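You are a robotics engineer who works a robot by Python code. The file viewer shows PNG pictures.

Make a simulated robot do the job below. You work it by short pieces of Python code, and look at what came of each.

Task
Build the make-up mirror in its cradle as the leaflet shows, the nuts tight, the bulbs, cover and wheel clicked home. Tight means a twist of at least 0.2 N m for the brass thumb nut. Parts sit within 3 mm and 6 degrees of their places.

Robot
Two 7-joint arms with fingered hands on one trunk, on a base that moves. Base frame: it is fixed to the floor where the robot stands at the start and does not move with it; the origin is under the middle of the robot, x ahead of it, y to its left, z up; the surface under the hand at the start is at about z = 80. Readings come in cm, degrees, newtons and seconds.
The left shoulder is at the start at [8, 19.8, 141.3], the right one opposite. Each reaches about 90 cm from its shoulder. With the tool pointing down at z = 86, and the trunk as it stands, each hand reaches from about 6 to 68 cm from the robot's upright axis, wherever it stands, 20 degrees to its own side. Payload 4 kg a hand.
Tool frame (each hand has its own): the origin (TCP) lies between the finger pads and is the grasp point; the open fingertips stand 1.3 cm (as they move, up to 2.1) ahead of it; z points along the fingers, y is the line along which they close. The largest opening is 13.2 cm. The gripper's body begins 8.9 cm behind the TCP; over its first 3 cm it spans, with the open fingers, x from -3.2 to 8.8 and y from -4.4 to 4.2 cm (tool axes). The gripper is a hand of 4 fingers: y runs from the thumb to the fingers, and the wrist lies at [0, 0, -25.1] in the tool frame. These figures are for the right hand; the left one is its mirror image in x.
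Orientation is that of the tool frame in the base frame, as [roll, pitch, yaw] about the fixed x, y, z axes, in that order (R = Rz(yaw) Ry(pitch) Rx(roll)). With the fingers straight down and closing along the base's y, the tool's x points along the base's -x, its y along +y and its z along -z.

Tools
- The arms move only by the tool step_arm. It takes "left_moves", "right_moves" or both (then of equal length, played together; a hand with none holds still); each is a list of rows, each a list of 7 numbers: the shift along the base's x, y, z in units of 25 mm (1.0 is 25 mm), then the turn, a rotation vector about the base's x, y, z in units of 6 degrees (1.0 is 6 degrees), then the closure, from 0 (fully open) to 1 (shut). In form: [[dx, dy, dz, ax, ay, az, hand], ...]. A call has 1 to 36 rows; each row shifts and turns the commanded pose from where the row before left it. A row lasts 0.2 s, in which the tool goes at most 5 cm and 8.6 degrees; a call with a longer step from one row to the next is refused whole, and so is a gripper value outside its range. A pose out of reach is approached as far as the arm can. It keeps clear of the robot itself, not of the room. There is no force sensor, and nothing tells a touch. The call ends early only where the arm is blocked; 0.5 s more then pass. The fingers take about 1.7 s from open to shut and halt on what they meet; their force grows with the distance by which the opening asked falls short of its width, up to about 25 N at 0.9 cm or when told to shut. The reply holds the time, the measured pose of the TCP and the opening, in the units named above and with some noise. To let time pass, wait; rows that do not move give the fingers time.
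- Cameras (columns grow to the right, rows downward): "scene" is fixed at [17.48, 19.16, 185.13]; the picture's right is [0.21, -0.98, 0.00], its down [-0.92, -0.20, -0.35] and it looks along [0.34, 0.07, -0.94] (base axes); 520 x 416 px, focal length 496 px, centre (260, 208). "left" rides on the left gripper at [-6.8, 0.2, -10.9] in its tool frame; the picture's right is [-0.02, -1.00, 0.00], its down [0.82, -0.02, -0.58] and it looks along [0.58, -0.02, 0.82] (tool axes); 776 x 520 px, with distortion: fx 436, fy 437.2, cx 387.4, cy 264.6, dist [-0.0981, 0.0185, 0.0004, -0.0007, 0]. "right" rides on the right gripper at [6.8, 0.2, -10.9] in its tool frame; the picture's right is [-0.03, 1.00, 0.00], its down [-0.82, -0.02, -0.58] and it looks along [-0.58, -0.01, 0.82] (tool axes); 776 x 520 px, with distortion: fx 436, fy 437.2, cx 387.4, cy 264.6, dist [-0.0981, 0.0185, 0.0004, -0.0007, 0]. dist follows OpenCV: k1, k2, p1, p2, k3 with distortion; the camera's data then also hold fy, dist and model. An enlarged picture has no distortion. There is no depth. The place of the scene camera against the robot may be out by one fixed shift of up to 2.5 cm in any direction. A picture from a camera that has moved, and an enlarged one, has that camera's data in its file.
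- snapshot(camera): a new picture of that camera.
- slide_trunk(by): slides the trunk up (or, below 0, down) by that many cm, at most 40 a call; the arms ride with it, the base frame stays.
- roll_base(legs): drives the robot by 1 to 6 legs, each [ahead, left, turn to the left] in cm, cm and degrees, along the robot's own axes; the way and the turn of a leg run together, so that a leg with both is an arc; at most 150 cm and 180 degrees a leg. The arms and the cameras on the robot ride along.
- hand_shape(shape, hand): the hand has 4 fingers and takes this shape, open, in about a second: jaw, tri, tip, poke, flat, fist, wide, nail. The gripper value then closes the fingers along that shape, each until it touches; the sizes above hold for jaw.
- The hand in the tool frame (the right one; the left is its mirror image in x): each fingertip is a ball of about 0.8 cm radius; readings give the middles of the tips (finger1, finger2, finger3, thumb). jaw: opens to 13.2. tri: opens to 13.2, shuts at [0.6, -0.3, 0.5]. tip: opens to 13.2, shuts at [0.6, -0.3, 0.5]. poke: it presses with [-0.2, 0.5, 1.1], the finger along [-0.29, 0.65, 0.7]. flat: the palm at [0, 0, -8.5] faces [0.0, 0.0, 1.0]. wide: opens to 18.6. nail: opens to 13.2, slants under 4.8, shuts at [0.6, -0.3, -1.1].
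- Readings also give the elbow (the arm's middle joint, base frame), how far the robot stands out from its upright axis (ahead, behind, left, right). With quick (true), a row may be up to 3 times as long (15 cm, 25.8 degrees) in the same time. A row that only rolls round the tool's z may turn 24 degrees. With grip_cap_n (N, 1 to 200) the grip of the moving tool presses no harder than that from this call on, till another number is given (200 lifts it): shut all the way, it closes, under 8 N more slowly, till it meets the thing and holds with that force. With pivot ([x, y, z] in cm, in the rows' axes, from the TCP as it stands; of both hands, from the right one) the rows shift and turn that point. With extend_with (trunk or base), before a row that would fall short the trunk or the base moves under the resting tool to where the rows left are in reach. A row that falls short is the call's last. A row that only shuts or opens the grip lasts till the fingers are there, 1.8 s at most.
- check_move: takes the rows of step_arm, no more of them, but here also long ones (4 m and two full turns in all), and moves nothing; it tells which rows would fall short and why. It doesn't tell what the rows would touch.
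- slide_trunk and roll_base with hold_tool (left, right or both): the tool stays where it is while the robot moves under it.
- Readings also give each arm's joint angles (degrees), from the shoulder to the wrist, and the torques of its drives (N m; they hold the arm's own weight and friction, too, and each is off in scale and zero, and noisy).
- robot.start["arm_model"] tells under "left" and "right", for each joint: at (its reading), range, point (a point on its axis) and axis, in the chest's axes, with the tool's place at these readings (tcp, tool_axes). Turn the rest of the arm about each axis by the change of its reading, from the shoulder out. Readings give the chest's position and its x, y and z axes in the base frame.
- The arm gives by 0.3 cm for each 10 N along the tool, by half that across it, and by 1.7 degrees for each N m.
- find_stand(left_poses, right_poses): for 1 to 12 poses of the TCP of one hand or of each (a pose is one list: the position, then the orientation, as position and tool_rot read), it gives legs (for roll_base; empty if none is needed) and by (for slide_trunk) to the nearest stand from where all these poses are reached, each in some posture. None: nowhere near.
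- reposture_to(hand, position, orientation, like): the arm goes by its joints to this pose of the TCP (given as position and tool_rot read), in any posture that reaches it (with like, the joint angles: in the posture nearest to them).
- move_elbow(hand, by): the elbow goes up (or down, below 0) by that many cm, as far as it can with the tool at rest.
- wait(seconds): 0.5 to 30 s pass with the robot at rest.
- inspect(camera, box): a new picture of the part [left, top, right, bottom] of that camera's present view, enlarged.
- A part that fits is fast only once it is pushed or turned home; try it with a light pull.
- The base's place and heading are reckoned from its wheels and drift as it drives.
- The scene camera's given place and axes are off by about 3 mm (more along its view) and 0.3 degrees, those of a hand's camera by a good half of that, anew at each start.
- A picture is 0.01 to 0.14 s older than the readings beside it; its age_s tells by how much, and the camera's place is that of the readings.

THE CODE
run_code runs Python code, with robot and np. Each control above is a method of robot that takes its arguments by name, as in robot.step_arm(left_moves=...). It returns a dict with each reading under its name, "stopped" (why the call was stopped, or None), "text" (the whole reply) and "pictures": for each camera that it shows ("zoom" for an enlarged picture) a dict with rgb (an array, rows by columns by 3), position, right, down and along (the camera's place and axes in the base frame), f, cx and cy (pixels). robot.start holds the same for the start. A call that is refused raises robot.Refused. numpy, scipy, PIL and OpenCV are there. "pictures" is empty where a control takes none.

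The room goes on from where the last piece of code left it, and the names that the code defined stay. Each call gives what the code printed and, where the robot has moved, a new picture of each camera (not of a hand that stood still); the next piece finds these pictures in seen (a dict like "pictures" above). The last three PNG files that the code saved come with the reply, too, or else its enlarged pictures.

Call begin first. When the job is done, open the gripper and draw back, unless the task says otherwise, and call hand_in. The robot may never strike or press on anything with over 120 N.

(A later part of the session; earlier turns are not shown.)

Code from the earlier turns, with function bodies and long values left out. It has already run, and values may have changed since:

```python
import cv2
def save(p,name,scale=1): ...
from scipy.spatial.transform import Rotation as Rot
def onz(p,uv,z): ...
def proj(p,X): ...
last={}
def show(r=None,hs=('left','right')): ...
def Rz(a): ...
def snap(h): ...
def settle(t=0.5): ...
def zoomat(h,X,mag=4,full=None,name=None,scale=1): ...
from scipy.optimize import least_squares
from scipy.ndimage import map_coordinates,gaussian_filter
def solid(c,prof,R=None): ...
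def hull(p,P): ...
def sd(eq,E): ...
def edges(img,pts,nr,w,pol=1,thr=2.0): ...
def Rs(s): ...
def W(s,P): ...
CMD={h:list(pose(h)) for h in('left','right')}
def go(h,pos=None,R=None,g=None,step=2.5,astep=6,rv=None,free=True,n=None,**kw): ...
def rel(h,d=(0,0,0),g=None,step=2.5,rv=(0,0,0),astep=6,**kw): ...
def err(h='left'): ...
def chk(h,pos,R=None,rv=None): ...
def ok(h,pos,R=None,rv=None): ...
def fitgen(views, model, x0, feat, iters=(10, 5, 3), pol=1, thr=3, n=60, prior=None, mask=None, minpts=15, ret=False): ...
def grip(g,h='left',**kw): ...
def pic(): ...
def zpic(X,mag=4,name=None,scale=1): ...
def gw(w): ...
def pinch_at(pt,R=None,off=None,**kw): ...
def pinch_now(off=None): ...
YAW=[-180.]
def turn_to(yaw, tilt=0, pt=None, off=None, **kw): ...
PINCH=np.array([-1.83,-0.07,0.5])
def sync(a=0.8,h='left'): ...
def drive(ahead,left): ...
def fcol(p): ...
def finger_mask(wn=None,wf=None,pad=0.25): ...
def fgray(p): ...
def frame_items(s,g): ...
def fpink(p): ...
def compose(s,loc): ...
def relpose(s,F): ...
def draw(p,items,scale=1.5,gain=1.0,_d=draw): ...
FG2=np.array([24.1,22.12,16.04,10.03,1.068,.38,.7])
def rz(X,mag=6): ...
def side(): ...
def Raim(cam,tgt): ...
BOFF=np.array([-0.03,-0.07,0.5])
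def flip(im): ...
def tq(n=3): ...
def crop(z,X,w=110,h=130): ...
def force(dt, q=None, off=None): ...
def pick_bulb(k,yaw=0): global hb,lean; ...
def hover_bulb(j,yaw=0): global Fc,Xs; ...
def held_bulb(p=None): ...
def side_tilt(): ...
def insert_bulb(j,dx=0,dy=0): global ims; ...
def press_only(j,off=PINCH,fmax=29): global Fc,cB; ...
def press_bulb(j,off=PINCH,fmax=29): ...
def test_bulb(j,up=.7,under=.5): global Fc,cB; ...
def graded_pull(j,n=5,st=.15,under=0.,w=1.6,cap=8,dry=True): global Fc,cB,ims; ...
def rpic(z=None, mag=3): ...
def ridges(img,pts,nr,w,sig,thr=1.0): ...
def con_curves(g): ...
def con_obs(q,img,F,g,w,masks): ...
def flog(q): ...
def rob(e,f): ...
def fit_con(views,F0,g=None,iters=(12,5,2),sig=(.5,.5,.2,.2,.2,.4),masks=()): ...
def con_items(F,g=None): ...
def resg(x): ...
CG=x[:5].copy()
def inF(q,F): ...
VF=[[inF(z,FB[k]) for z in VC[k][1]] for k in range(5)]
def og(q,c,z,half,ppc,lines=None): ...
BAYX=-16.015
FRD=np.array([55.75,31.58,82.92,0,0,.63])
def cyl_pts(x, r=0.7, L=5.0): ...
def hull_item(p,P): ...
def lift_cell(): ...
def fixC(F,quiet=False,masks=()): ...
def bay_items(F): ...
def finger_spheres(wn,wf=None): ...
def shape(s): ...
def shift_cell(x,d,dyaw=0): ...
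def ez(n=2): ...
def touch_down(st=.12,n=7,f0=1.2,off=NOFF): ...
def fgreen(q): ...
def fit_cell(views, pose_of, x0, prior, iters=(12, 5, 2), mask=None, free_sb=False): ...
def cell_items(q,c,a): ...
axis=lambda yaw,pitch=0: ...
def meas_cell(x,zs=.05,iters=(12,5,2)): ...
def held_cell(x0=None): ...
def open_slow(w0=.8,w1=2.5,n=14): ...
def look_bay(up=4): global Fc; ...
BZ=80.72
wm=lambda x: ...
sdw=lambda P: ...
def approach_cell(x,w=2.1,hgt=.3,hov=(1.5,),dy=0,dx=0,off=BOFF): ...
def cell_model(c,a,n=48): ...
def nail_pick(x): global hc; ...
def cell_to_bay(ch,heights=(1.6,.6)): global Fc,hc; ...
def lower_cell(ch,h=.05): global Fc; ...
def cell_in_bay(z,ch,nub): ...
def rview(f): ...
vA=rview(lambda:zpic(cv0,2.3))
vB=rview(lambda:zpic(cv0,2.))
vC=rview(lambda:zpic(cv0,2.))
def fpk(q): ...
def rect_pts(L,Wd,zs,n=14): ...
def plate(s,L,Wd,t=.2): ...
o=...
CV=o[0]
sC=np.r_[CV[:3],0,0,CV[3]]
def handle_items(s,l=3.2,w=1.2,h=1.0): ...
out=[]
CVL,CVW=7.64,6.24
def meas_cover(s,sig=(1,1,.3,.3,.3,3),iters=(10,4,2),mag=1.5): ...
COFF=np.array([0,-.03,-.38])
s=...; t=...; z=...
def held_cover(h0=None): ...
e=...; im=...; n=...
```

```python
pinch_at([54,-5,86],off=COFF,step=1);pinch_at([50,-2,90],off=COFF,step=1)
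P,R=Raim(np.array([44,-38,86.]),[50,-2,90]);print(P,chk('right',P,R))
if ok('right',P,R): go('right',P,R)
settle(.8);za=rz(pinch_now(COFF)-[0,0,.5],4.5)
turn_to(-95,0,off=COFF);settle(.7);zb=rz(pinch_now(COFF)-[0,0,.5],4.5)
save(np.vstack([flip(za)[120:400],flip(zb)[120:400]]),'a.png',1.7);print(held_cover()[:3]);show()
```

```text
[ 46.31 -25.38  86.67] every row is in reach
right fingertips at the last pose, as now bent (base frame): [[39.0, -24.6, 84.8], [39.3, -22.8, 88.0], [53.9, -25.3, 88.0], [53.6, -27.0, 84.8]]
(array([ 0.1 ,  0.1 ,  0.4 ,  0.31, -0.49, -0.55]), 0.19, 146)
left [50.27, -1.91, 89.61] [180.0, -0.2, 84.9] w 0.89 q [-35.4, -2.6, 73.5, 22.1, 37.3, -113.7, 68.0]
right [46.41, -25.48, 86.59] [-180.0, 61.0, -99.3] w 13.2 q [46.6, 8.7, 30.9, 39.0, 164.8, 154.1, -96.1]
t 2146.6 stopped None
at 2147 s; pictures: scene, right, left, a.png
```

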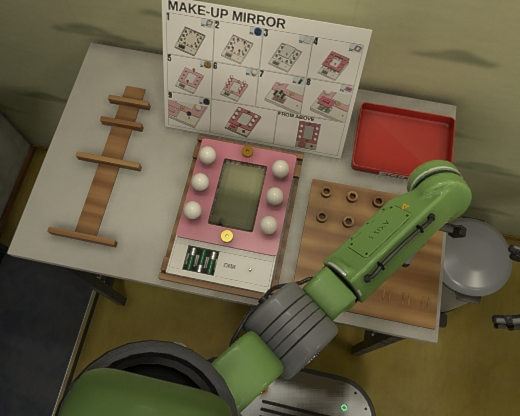

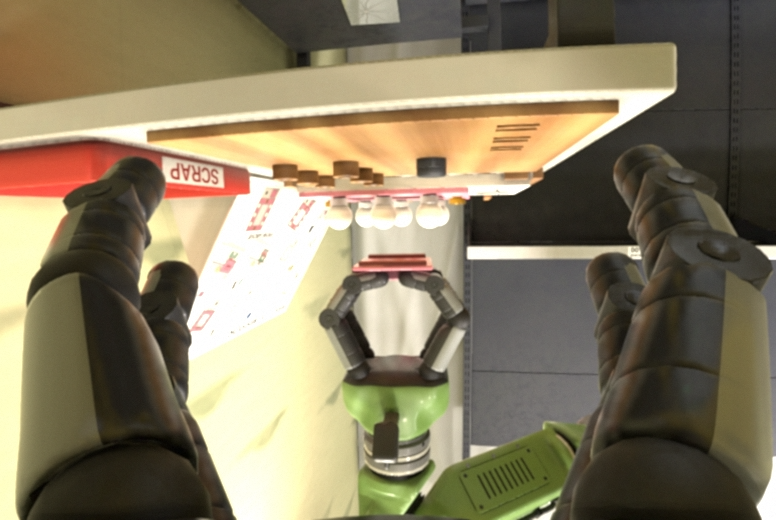

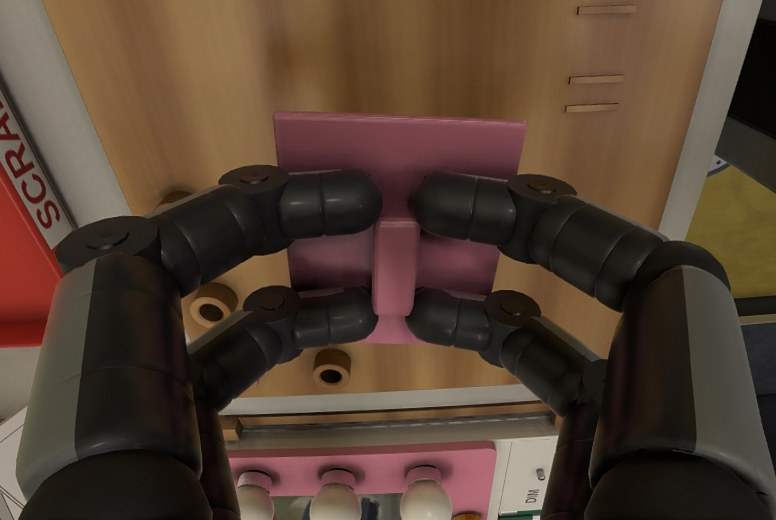

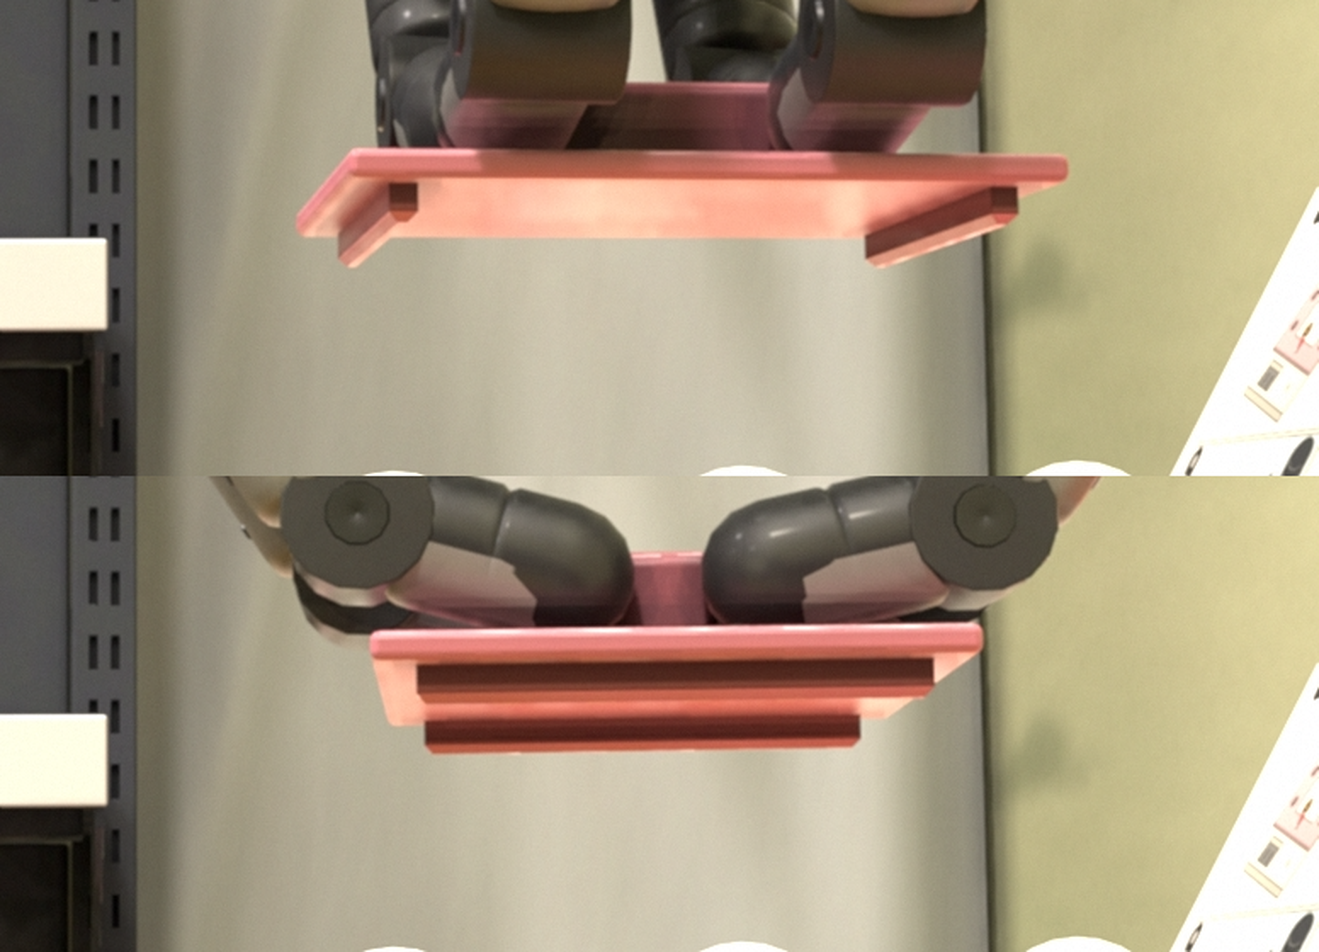

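```python
def plate(s,L,Wd,t=.3): return W(s,rect_pts(L,Wd,(-.03,-t+.03)))
o=fitgen([vA,vB,vC],lambda x:[plate(np.r_[x[:3],0,0,x[3]],x[4],x[5])],CV,fpk,iters=(4,2),pol=-1,n=160,ret=True);print(o);CVL,CVW=o[0][4:6]
P,R=Raim(np.array([47,-36,95.]),[50,24,85]);assert ok('right',P,R);go('right',P,R)
pinch_at([50,4,90],off=COFF,step=1.5)
drive(-10,6);show()
hv_,e,n,im=held_cover();print(hv_,e,n)
def cover_off(): return hv_[:3]*[1,-1,-1]
def cover_pose():
    P,R=CMD['left'];return compose(np.r_[P,Rot.from_matrix(R@np.diag([1,-1,-1.])).as_euler('xyz',degrees=True)],hv_)
def cover_mask(pts,nr,q):
    P,R=q['cmd'];T=compose(np.r_[P,Rot.from_matrix(R@np.diag([1,-1,-1.])).as_euler('xyz',degrees=True)],hv_)
    return sd(hull(q,plate(T,CVL+.35,CVW+.35,.7))[1],pts)>0
Ft=FRD.copy();BAYC=[BAYX,4.525]
pinch_at([39.7,20,90],off=cover_off(),step=1.5)
turn_to(-90+FRD[5],0,W(Ft,[*BAYC,6]),off=cover_off(),step=1.5);pinch_at(W(Ft,[*BAYC,3]),off=cover_off(),step=1);settle(.8);show(hs=('left',))
p=pic();G0=FRD.copy();G0[:3]-=err()[0]
F1,e,n,ob=fit_con([p],G0,iters=(25,12,5,2),sig=(1,1,.12,.2,.2,.6),masks=[finger_mask(pad=.2),cover_mask]);print(F1,e,n,W(F1,[*BAYC,0])-W(G0,[*BAYC,0]))
save(draw(p,bay_items(F1)+frame_items(F1,FG2)[-2:],1.5),'a.png')
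```

```text
(array([57.98, -6.29, 81.6 ,  2.69,  7.61,  6.23]), 0.23, 339)
None [-5.96, 11.39, -0.3] [-5.67, 11.47, 136.06]
left [40.46, 10.15, 89.51] [-179.9, -0.2, 85.0] w 0.89 q [-29.0, -13.2, 80.9, 25.3, 37.3, -113.9, 61.6]
right [38.29, -17.62, 91.97] [-180.0, 45.6, -92.8] w 13.2 q [37.7, -3.6, 51.4, 47.3, 147.7, 163.3, -96.4]
t 2151.7 stopped None
[ 0.11  0.1   0.4   0.01 -0.17 -0.68] 0.19 145
left [39.68, 35.92, 85.38] [179.8, 0.0, 90.5] w 0.88 q [7.0, -28.8, 79.5, 38.8, 34.8, -108.6, 28.5]
t 2158.6 stopped None
[55.84 31.48 83.05  0.   -0.01  0.86] 0.05 [11 12  0  0] [-0.04 -0.07 -0.01]
at 2159 s; pictures: scene, right, left, a.png
```

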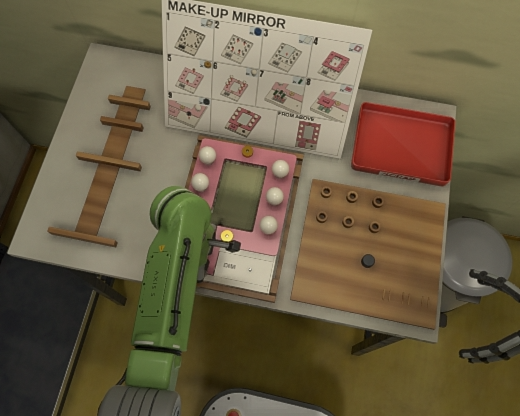

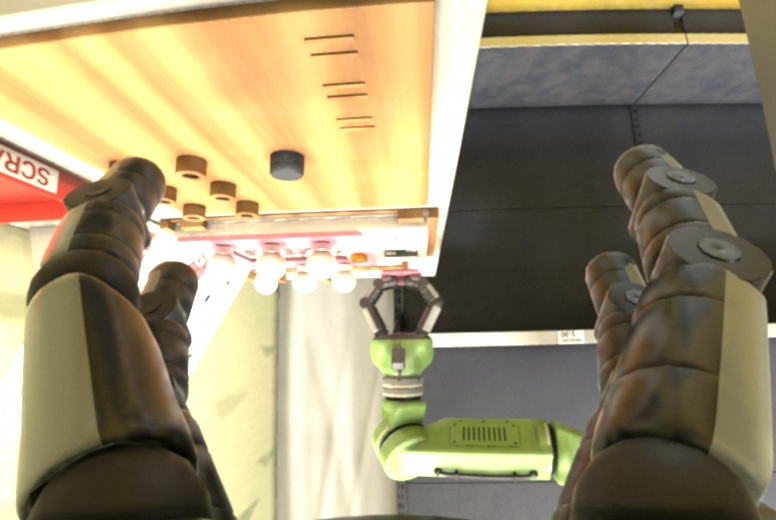

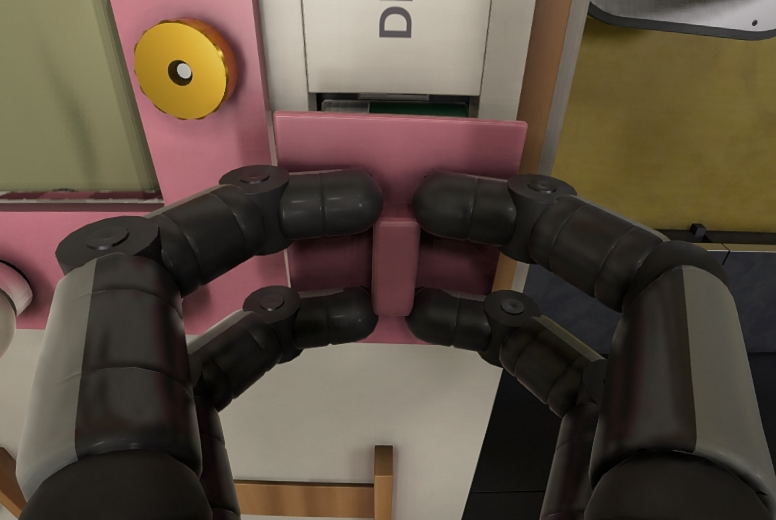

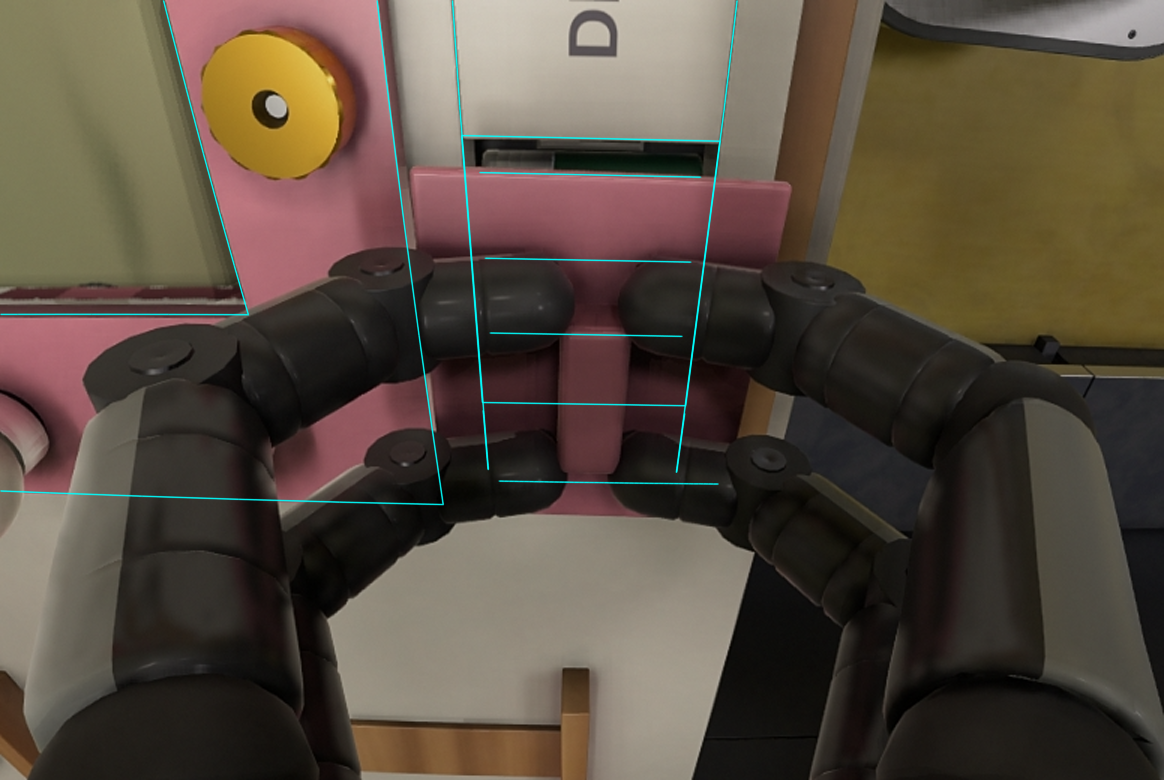

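```python
def line_obs(q,img,F,a,b,n,w,pol,m=50,masks=()):
    P=np.array(a,float)+np.outer(np.linspace(0,1,m),np.array(b,float)-a);N=np.array(n,float)
    uv=proj(q,W(F,P));t=proj(q,W(F,P+.01*np.cross(N,[0,0,1.])))-uv;t/=np.linalg.norm(t,axis=1)[:,None];nr=np.c_[t[:,1],-t[:,0]]
    nr*=np.sign(np.sum(nr*(proj(q,W(F,P+.01*N))-uv),1))[:,None];k=np.ones(m,bool)
    for mk in masks: k&=mk(uv,nr,q)
    if k.sum()<4: return None
    E,o,_=edges(img,uv[k],nr[k],w*max(1,q['f']/700),pol,2.5)
    return (P[k][o],nr[k][o],E) if o.sum()>3 else None
def dense_con(g):
    P=[];N=[];K=[]
    for k in(0,1):
        for y in np.linspace(.9,-10.3,160): P.append([g[k],y,g[4]]);N.append([1,0,0]);K.append(k)
        for y in np.linspace(8.2,10.3,24): P.append([g[k],y,g[4]]);N.append([1,0,0]);K.append(k)
    for k in(2,3):
        for xx in np.linspace(-13.6,-20,45): P.append([xx,g[k],g[4]]);N.append([0,1,0]);K.append(k)
    return np.array(P),np.array(N,float),np.array(K)
con_curves=dense_con
def fit_con2(views,F0,lines,iters=(5,2,1.2),sig=(.5,.5,.15,.2,.2,.4),masks=()):
    F=np.array(F0,float);I=[flog(q) for q in views];IG=[fgray(q) for q in views];IP=[fpink(q) for q in views];P=con_curves(CG)[0];c0=np.array([*BAYC,0])
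    for w in iters:
        obs=[];cnt=[]
        for q,im,ig,ip in zip(views,I,IG,IP):
            o=con_obs(q,im,F,CG,w,masks)
            if o is not None: obs.append((q,P[o[0]],o[1],o[2]));cnt.append(('s',len(o[2])))
            for k,(a,b,n,pol,pk) in enumerate(lines):
                o=line_obs(q,ip if pk else ig,F,a,b,n,w,pol,masks=masks)
                if o is not None: obs.append((q,*o));cnt.append((k,len(o[2])))
        raw=lambda x:[np.sum((proj(q,W(x,Pq))-E)*nr,1) for q,Pq,nr,E in obs]
        F=least_squares(lambda x:np.concatenate([rob(e,max(.4,w/6)*max(1,o[0]['f']/1000)) for e,o in zip(raw(x),obs)]+[np.r_[W(x,c0)-W(F0,c0),x[3:]-F0[3:]]/np.array(sig)]),F,x_scale=.1,max_nfev=20).x
    return F,round(float(np.median(np.abs(np.concatenate(raw(F))))),2),cnt
zc=CG[4];L_BAY=([-13.6,1.10,zc],[-18.4,1.10,zc],[0,1,0],-1,False)
ms=[finger_mask(pad=.2),cover_mask]
z=zpic(W(F1,[BAYX,0,zc]),2.4)
F2,e,n=fit_con2([p,z],F1,[L_BAY],masks=ms);print(F2,e,n,W(F2,[*BAYC,0]))
o=og(inF(z,F2),(-16,-.5),zc,(3.2,2.5),110);save(o,'a.png')
for y0 in(-.6,-.8,-1.):
    ob=line_obs(z,fgray(z),F2,[-15.7,y0,zc],[-16.3,y0,zc],[0,1,0],7,1)
    if ob is not None:
        Q=np.array([(onz(z,u,W(F2,[BAYX,0,zc])[2])-F2[:3])@Rs(F2) for u in ob[2]]);print(y0,len(Q),np.round(np.median(Q,0),3),Q[:,1].std())
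```

```text
[55.83 31.57 83.04  0.    0.03  0.94] 0.14 [('s', 69), (0, 41), ('s', 72), (0, 49)] [39.74 35.83 83.05]
-0.6 50 [-16.    -0.53  -0.68] 0.0005998616050102084
-1.0 11 [-15.76  -1.06  -0.68] 0.02935759900202259
at 2159 s; pictures: a.png
```

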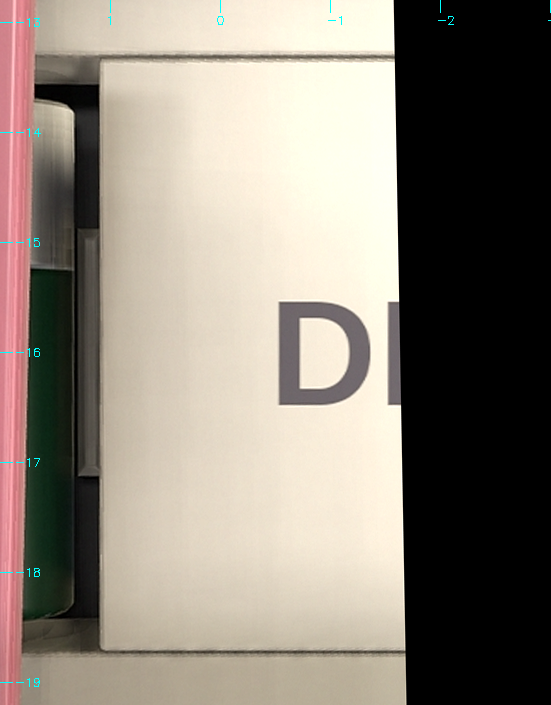

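```python
L_D=([-15.62,-.53,zc],[-16.42,-.53,zc],[0,1,0],1,False);BAYC=[BAYX,4.52]
Fc=F2.copy();FRD=np.r_[Fc[:3]+err()[0],0,0,Fc[5]];print(FRD)
def fixK(F):
    p=pic();e0,ea=err();G0=FRD.copy();G0[:3]-=e0;G0[3:]-=ea*.5;ms=[finger_mask(pad=.2),cover_mask]
    z=zpic(W(G0,[BAYX,-.3,zc]),2.4)
    F1,e,n=fit_con2([p,z],G0,[L_D,L_BAY],iters=(4,2,1.2),sig=(.5,.5,.15,.15,.15,.4),masks=ms)
    return F1,e,n
def cover_state():
    global Fc,hv_
    Fc,e,n=fixK(Fc);hv_,e2,n2,im=held_cover(hv_)
    r=relpose(Fc,cover_pose());r[:2]-=BAYC;r[5]=(r[5]%180)-90
    print(' cover off',r,e,n,e2,n2);return r,im
def cover_move(d,dyaw=0,level=False,**kw):
    off=cover_off();R=Rz(dyaw)@CMD['left'][1]
    if level:
        nz=Rs(cover_pose())[:,2];R=Rot.from_rotvec(np.cross(nz,Rs(Fc)[:,2])*.7).as_matrix()@R
    pinch_at(pinch_now(off)+Rs(Fc)@d,R,off=off,**kw)
r,im=cover_state()
for h in(1.5,.7,.25,.25,.25,.25):
    if h==.25 and np.abs(r[:2]).max()<.04 and abs(r[2]-h)<.1 and abs(r[5])<.35: break
    g_=1 if abs(r[2]-h)>.3 else .75
    cover_move(np.array([-r[0]*g_,-r[1]*g_,(h-r[2])*g_]),-r[5]*.8,level=h>.5,step=.4);settle();r,im=cover_state()
save(flip(rz(W(Fc,[*BAYC,0]),6)),'b.png',1.4);save(im,'a.png')
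```

```text
[55.72 31.67 82.9   0.    0.    0.94]
 cover off [-0.08  0.08  2.92 -0.54  0.28 -0.97] 0.11 [('s', 69), (0, 24), (1, 42), ('s', 72), (0, 50), (1, 48)] 0.31 121
 cover off [ 0.09 -0.06  1.55  0.15 -0.28 -0.5 ] 0.11 [('s', 94), (0, 40), ('s', 78), (0, 50)] 0.16 120
 cover off [-0.03  0.04  0.66  0.14  0.04 -0.3 ] 0.12 [('s', 113), (0, 46), ('s', 70), (0, 50)] 0.15 125
 cover off [0.02 0.04 0.28 0.29 0.03 0.21] 0.1 [('s', 125), (0, 36), ('s', 71), (0, 50)] 0.14 132
at 2163 s; pictures: scene, left, b.png, a.png
```

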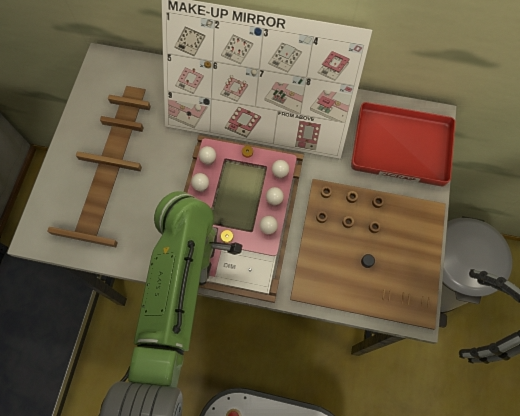

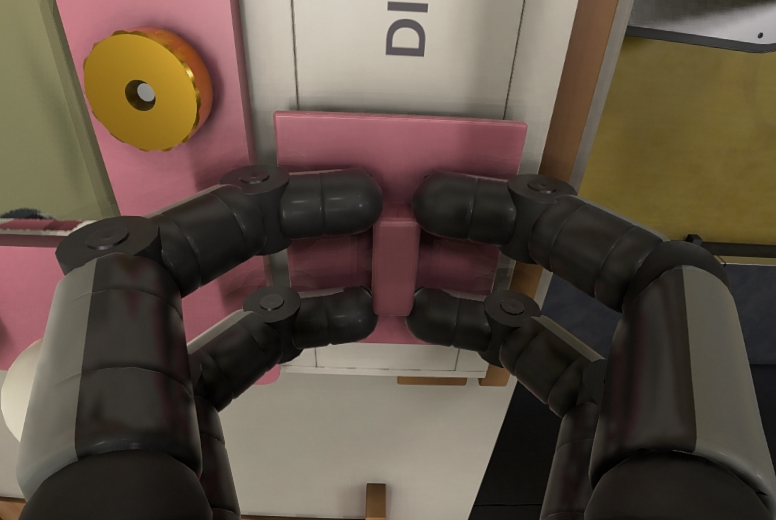

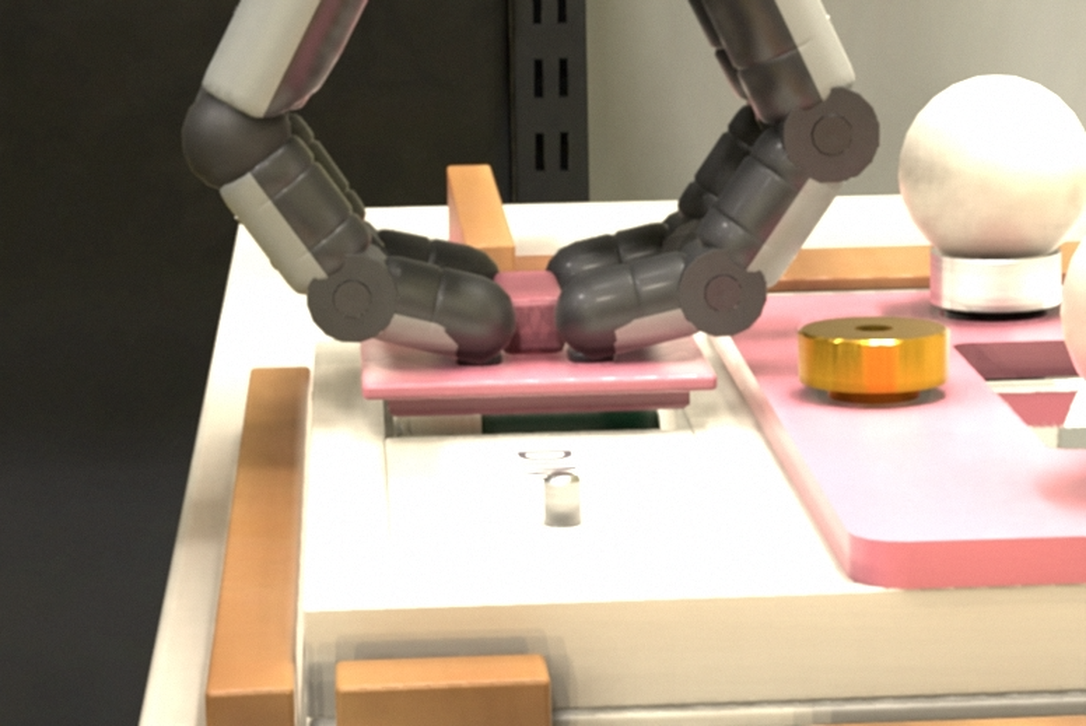

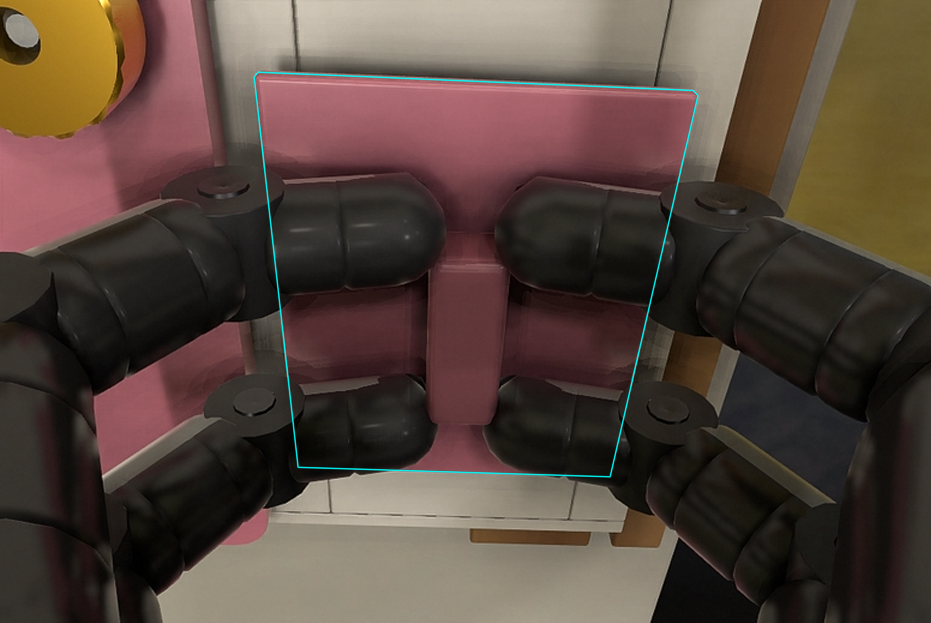

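```python
t0=tq(2);Xc=W(Fc,[*BAYC,0]);ims=[]
for k in range(8):
    cor=-r[:2]*.7*(np.abs(r[:2])>.03) if r[2]>-.1 else np.zeros(2)
    cover_move(np.r_[cor,-.15],step=.15,free=False);f=force(tq(1)-t0,off=COFF);r,im=cover_state();print(k,f)
    if f[2]<-4: break
save(flip(rz(Xc,6)),'b.png',1.4)
```

```text
cover off [ 0.05 -0.07  0.11  0.31  0.01  0.22] 0.11 [('s', 131), (0, 50), ('s', 69), (0, 35)] 0.14 136
0 [-0.02  0.01  0.09]
 cover off [ 0.   -0.02  0.03  0.23 -0.    0.29] 0.13 [('s', 132), (0, 41), ('s', 68), (0, 50)] 0.14 130
1 [-0.21 -0.14  0.48]
 cover off [-0.03  0.02 -0.32  2.51 -0.02  0.11] 0.13 [('s', 137), (0, 44), ('s', 68), (0, 50)] 0.13 147
2 [ 0.07  0.15 -0.13]
 cover off [-0.05  0.04 -0.44  0.69 -0.06  0.12] 0.12 [('s', 134), (0, 40), ('s', 66), (0, 50)] 0.09 145
3 [-0.11  0.06 -1.04]
 cover off [-0.    0.06 -0.45  0.29 -0.07  0.16] 0.12 [('s', 132), (0, 42), ('s', 66), (0, 50)] 0.09 143
4 [-0.33 -1.77 -3.15]
 cover off [-0.01  0.06 -0.45  0.25 -0.07  0.15] 0.12 [('s', 138), (0, 41), ('s', 67), (0, 50)] 0.08 144
5 [ 0.88 -1.61 -4.71]
at 2170 s; pictures: scene, left, b.png
```

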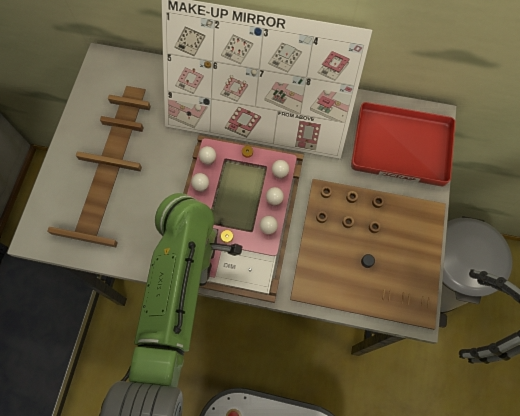

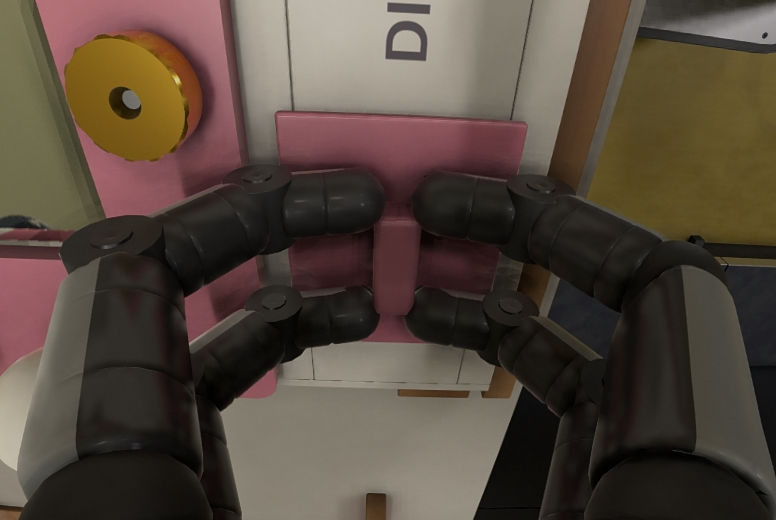

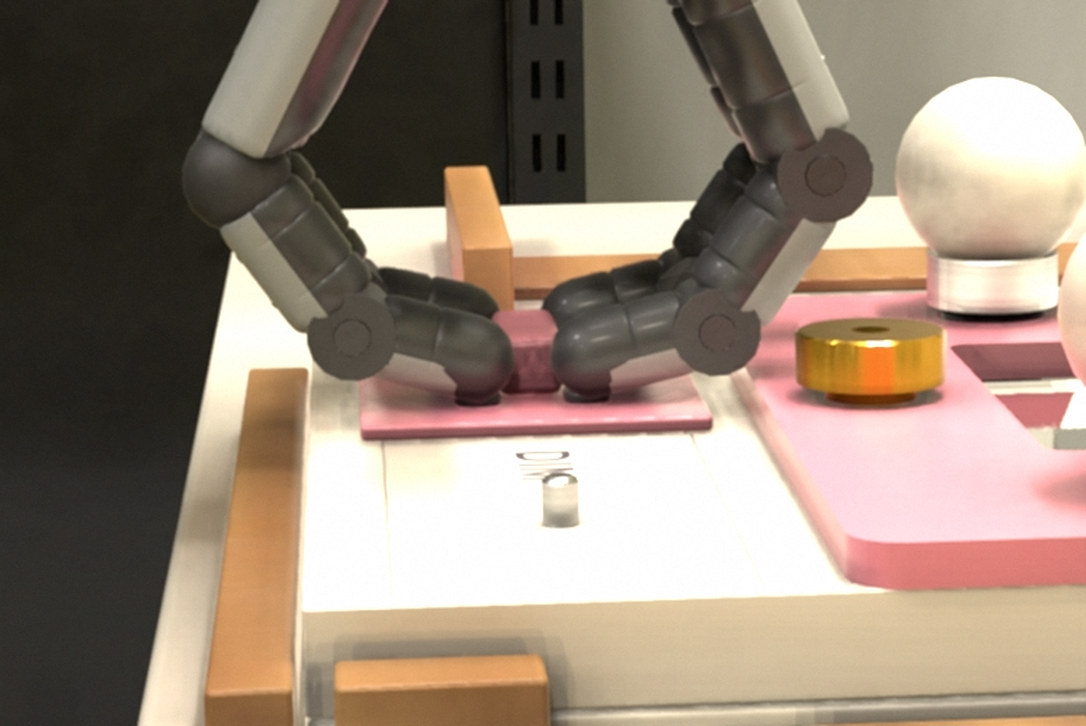

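```python
rel('left',[0,0,.4],step=.2,free=False) if False else None
rel('left',[0,0,.25],step=.15,free=False);grip(gw(1.9));settle(1);rel('left',[0,0,1],step=.4,free=False);rel('left',[0,0,5],step=1,free=False);settle();sync()
shape('jaw');settle(.6)
def look_cover():
    global Fc
    p=pic();e0,ea=err();G0=FRD.copy();G0[:3]-=e0;G0[3:]-=ea*.5;s0=compose(G0,np.r_[BAYC,-.4,0,0,90])
    cm=lambda pts,nr,q:sd(hull(q,plate(s0,CVL+.5,CVW+.5,.4))[1],pts)>0
    z=zpic(W(G0,[BAYX,3,zc]),1.7);Fc,e,n=fit_con2([p,z],G0,[L_D] if abs(YAW[0]+90)<30 else [],iters=(6,3,1.2),masks=[finger_mask(pad=.2),cm])
    s,e2,n2=fitgen([z],lambda x:[plate(x,CVL,CVW)],compose(Fc,np.r_[BAYC,-.4,0,0,90]),fpk,iters=(8,3,2),pol=-1,n=220,prior=(1,1,.3,1,1,3),mask=finger_mask(pad=.15),ret=True)
    r=relpose(Fc,s);r[:2]-=BAYC;r[5]-=90;print('cover',r,e,e2,n2);return s,draw(z,[hull_item(z,plate(s,CVL,CVW))],1.2,1.3)
s,im=look_cover()
def press_at(pt,off=PINCH,fmax=35,gap=.35):
    grip(gw(0.1),grip_cap_n=200);settle(.5);pinch_at(pt+[0,0,3],off=off,step=1);settle();sync();pinch_at(pt+[0,0,.85+gap],off=off,step=.6,free=False);settle();t0=tq(2)
    for k in range(14):
        rel('left',[0,0,-.3],step=.2,free=False);t=tq(1);f=force(t-t0,off=off);print(' press',k,round(pinch_now(off)[2]-pt[2],2),f)
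        if f[2]<-fmax or np.hypot(f[0],f[1])>13: break
    im=flip(rz(pt,6));pinch_at(pt+[0,0,3],off=off,step=.6,free=False);settle();sync();return im
ib=press_at(W(s,[0,0,1.0]));save(ib,'b.png')
pinch_at(W(s,[0,0,5.5]),off=BOFF);grip(0);settle(.6);s,im=look_cover();save(im,'a.png')
```

```text
cover [-0.    0.06 -0.48  0.   -0.1   0.08] 0.13 0.06 220
 press 0 0.9 [-0.34  0.19 -2.18]
 press 1 0.6 [ 0.15  0.46 -5.24]
 press 2 0.3 [  3.14   0.58 -11.28]
 press 3 -0.0 [  3.26  -1.66 -16.27]
 press 4 -0.3 [  4.04  -0.52 -21.16]
 press 5 -0.6 [  5.28  -0.49 -25.98]
 press 6 -0.9 [  6.44   1.56 -30.77]
 press 7 -1.2 [  7.87   0.22 -35.74]
cover [-0.    0.06 -0.48 -0.   -0.12  0.07] 0.13 0.07 219
at 2201 s; pictures: scene, left, b.png, a.png
```

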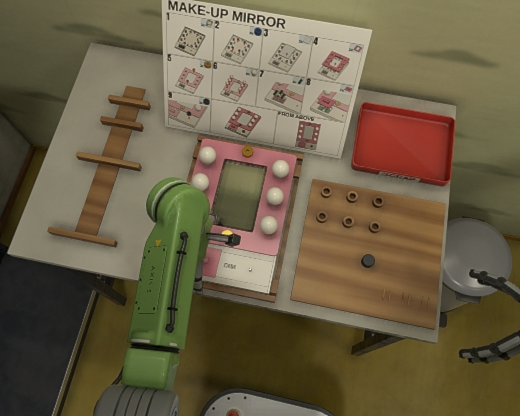

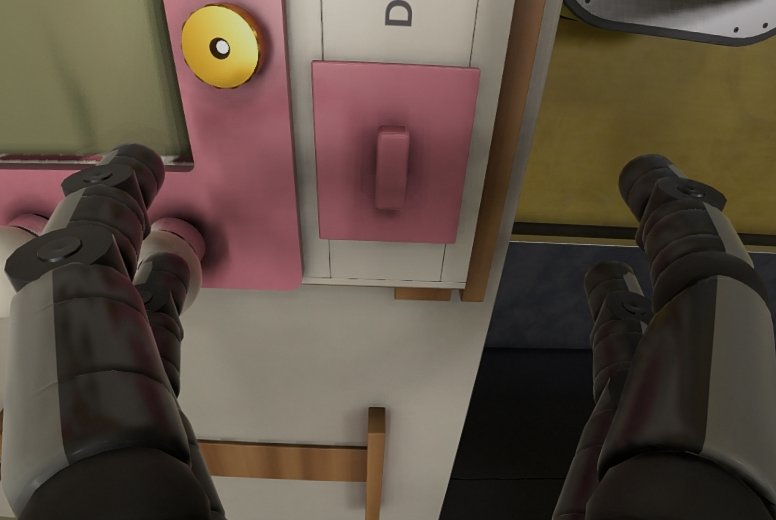

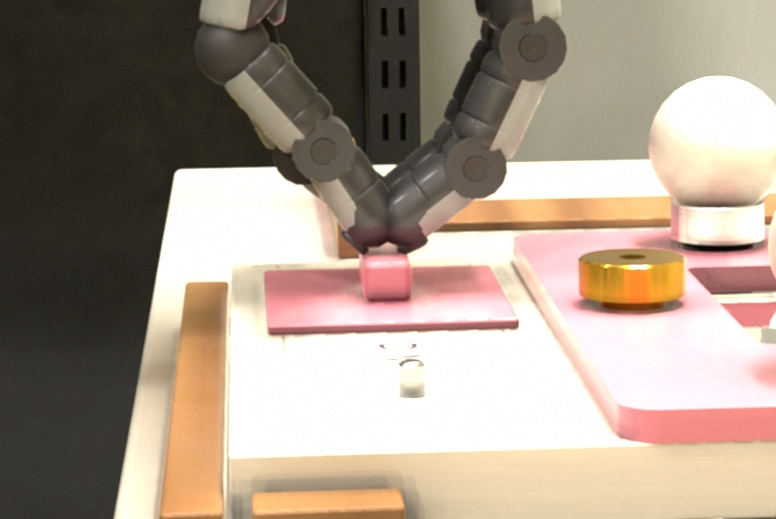

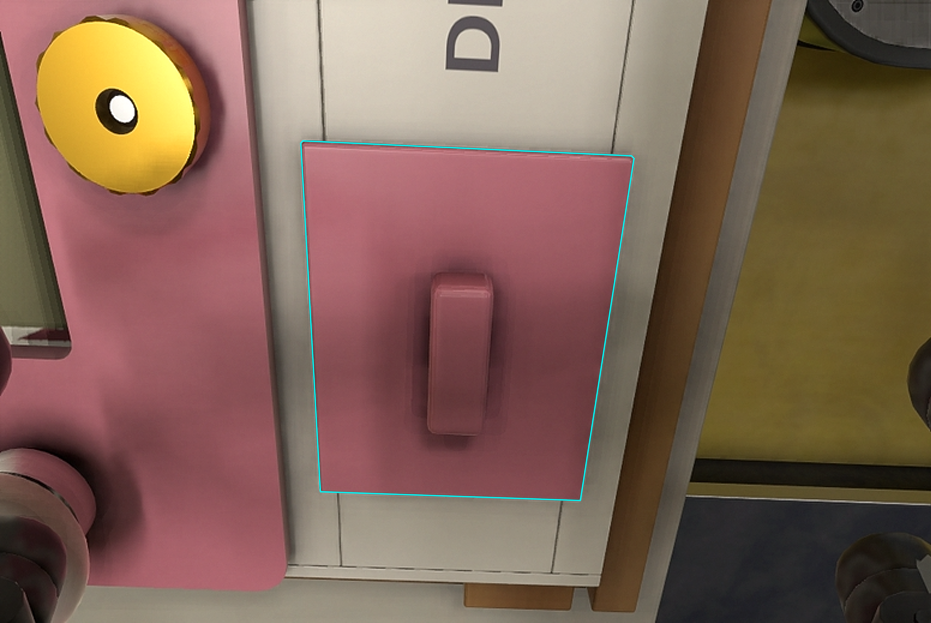

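```python
grip(gw(3));rel('left',[0,0,3]);shape('nail');grip(gw(1.9))
pinch_at(s[:3]+[0,0,3],off=COFF,step=1);settle()
for hv in(1.5,.4):
    pinch_at(s[:3]+[0,0,hv],off=COFF,step=.6);settle();s,e,n,z=meas_cover(np.r_[s[:3],0,0,s[5]],iters=(18,8,3,2));print(hv,s[:3]+[0,0,hv]-pinch_now(COFF),e,n)
pinch_at(s[:3]+[0,0,.12],off=COFF,step=.3);settle()
t0=tq(2);grip(1.0,grip_cap_n=4);settle(1.8);print(last['left_grip_width'],force(tq(1)-t0,off=COFF))
pr=snap('right');pr['cam']='right';za=zoomat('right',Xc,6,pr);ims=[crop(za,Xc,170,90)];h0=held_cover()[0]
for k in range(5):
    rel('left',[0,0,.12],step=.12,free=False);f=force(tq(1)-t0,off=COFF);zb=zoomat('right',Xc,6,pr);ims.append(crop(dict(za,rgb=zb['rgb']),Xc,170,90))
    hv_=held_cover()[0];Fc,e,n=fixK(Fc);print(k,f,'in hand',hv_[2]-h0[2],'over frame',relpose(Fc,cover_pose())[2])
    if f[2]>3: break
save(np.vstack([np.hstack((ims+[ims[0]*0]*6)[i:i+3]) for i in(0,3)]),'a.png',1.5)
```

```text
1.5 [-0.   -0.02 -0.03] 0.09 131
0.4 [ 0.06  0.04 -0.08] 0.1 129
0.84 [-0.17 -0.39  0.15]
0 [1.03 0.91 0.99] in hand -0.013954206963342208 over frame -0.44926764190056234
1 [-0.27  0.83  3.15] in hand -0.0508395078691862 over frame -0.4484513308816168
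at 2220 s; pictures: scene, left, a.png
```

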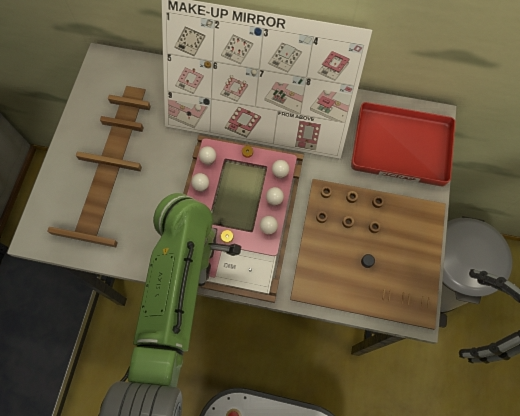

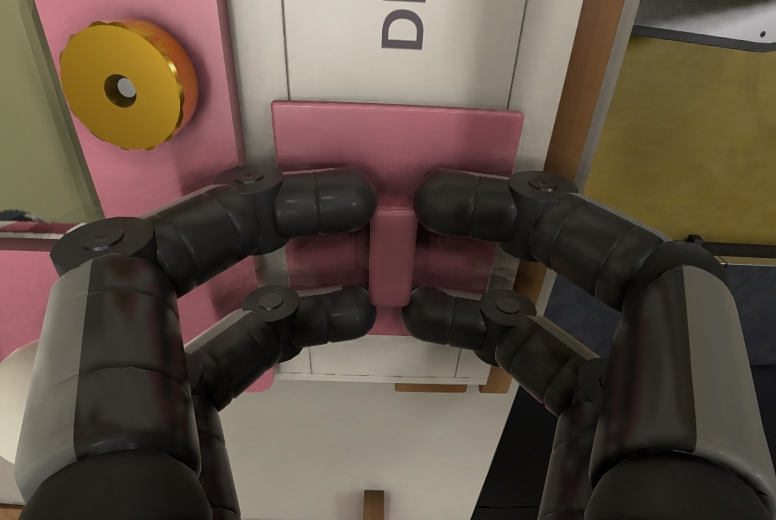

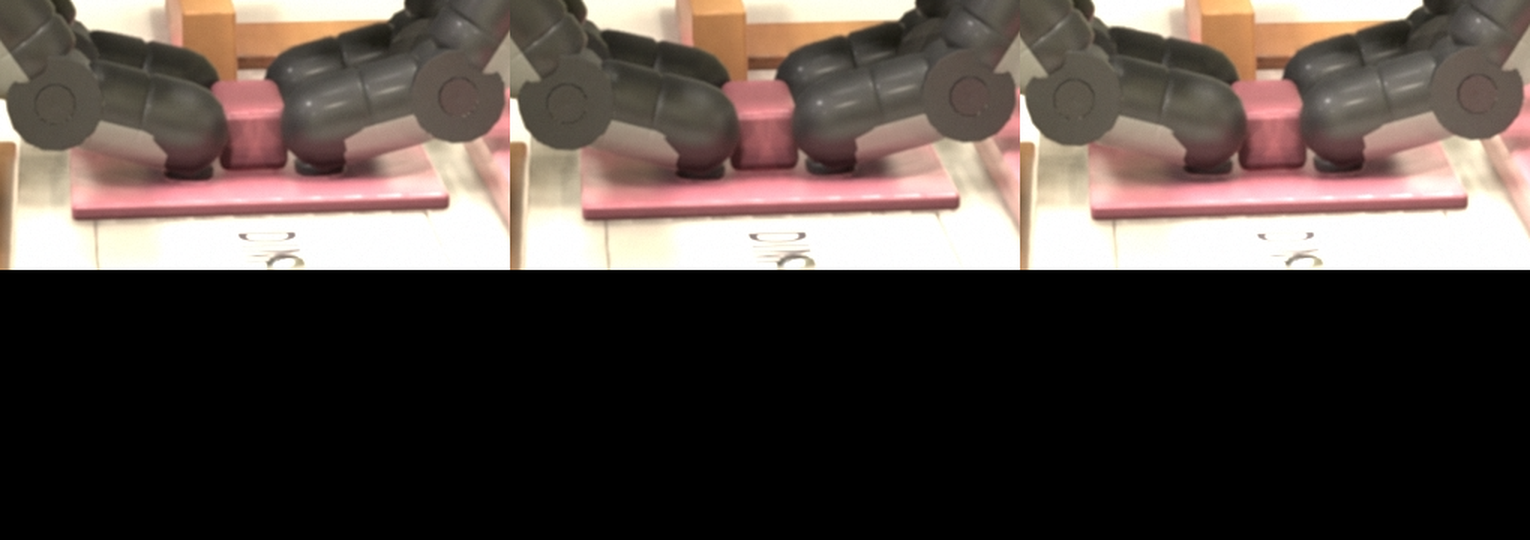

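```python
for k in range(2):
    rel('left',[0,0,.1],step=.1,free=False);f=force(tq(1)-t0,off=COFF);zb=zoomat('right',Xc,6,pr);ims.append(crop(dict(za,rgb=zb['rgb']),Xc,170,90))
    hv_=held_cover()[0];Fc,e,n=fixK(Fc);print(k,f,'in hand',hv_[2]-h0[2],'over frame',relpose(Fc,cover_pose())[2])
    if f[2]>4.5: break
rel('left',[0,0,-.2-.1*k],step=.1,free=False);settle();grip(gw(1.9));settle(1.2);rel('left',[0,0,1],step=.4,free=False);rel('left',[0,0,6],step=1,free=False);settle();sync()
shape('jaw');settle(.5);s,im=look_cover()
save(np.vstack([np.hstack((ims+[ims[0]*0]*6)[i:i+3]) for i in(0,3)]),'a.png',1.5)
```

```text
0 [ 1.32 -0.14  4.21] in hand -0.06113365252756589 over frame -0.44801341716513604
1 [ 0.61 -0.77  5.37] in hand -0.11651067673194404 over frame -0.44686160701027605
cover [-0.    0.05 -0.49  0.06 -0.17  0.08] 0.13 0.06 220
at 2231 s; pictures: scene, left, a.png
```

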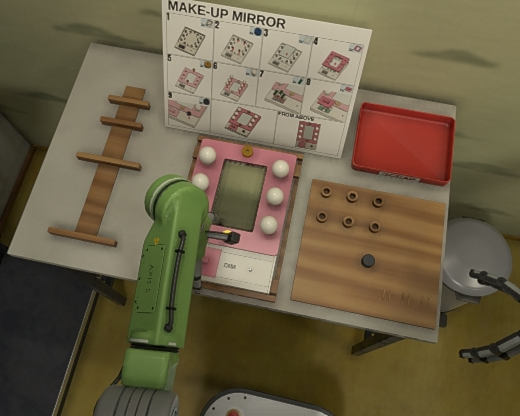

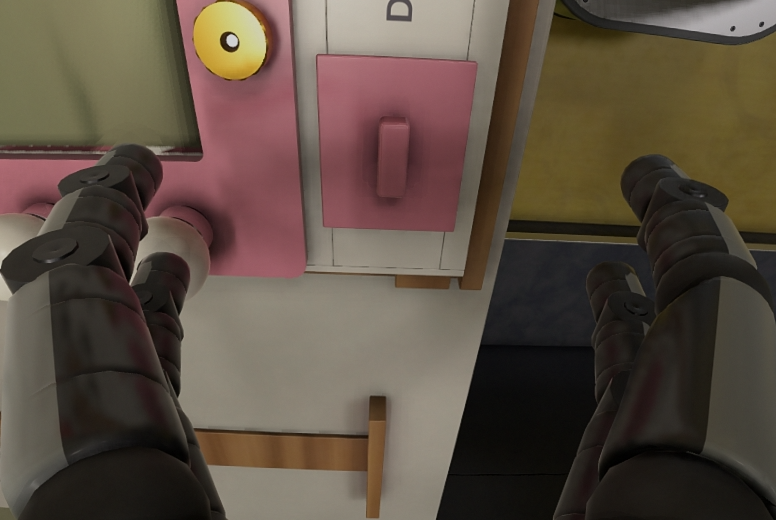

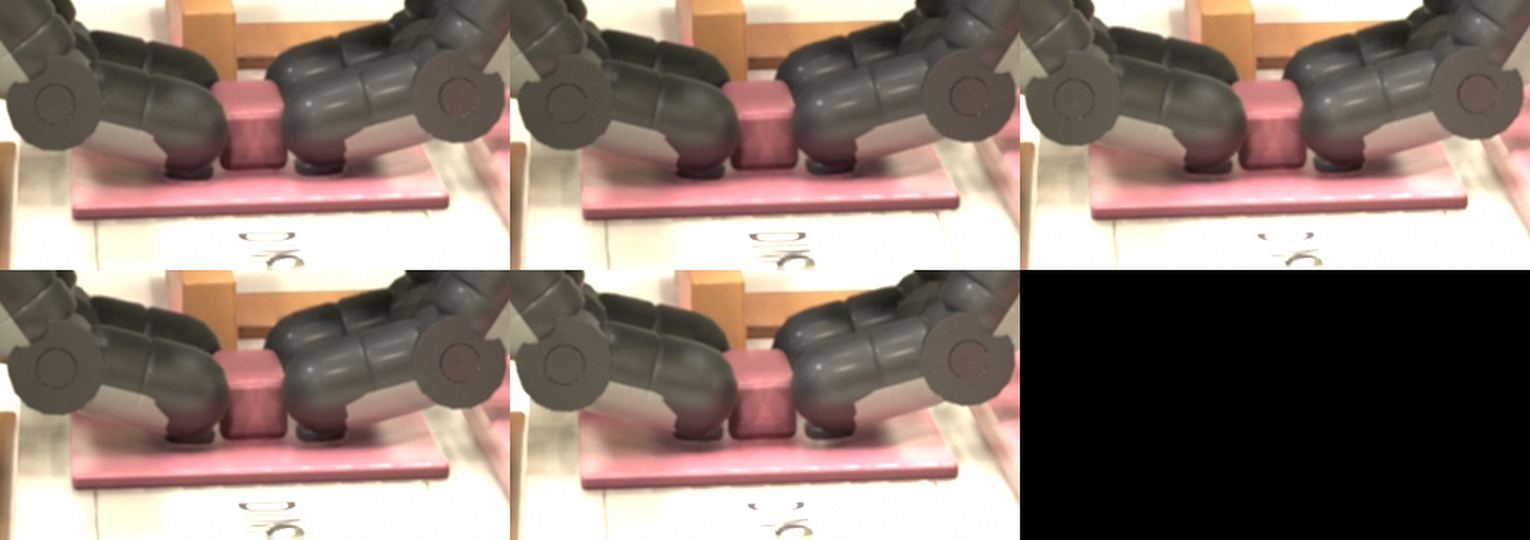

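```python
shm=lambda x:[solid([x[0],x[1],zc],[(x[2],0),(x[2],x[3]-.08),(x[2]-.08,x[3])])]
vs=[VF[k][1] for k in(1,3,4,0)]
o=fitgen(vs,shm,np.array([-16.,-5.4,.3,.8]),fgray,iters=(14,6,3,2),pol=0,n=80,ret=True,thr=2);print(o);SH=o[0]
out=[]
for v in vs:
    im=draw(v,[hull_item(v,shm(SH)[0])],3.,1.2);u,w_=proj(v,[SH[0],SH[1],zc+.4])*3;out.append(im[max(0,int(w_)-150):int(w_)+150,max(0,int(u)-150):int(u)+150])
save(np.hstack([cv2.resize(o_,(300,300)) for o_ in out]),'a.png',1.2)
go('left',[41,30,92]);go('left',[43,14,91]);grip(gw(3.8))
wc=np.array([47.1,1.5,BZ]);turn_to(-90,0,wc+[0,0,7]);settle(.7);show(hs=('left',))
wA=rview(lambda:zpic(wc+[0,0,1],3.5));turn_to(-180,0,wc+[0,0,5]);wB=rview(lambda:zpic(wc+[0,0,1],3.5))
wm2=lambda x:[solid([x[0],x[1],x[2]],[(x[3],0),(x[3],x[4]-.12),(x[3]-.12,x[4])])]
o=fitgen([wA,wB],wm2,np.r_[wc,1.36,1.55],fcol,iters=(25,10,4,2),pol=0,prior=(1,1,.06,.2,.3),ret=True,n=120);print(o);WG=o[0]
save(np.hstack([draw(v,[hull_item(v,wm2(WG)[0])],1.,2)[:510] for v in(wA,wB)]),'b.png')
```

```text
(array([-16.22,  -5.63,   0.22,   1.05]), 0.75, 84)
left [47.23, 3.31, 88.0] [179.7, 0.1, 89.8] w 3.69 q [-31.9, 20.2, 50.6, 14.0, 31.5, -101.7, 63.4]
t 2238.8 stopped None
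(array([47.17,  1.56, 80.78,  1.36,  1.51]), 0.55, 169)
at 2245 s; pictures: scene, left, a.png, b.png
```

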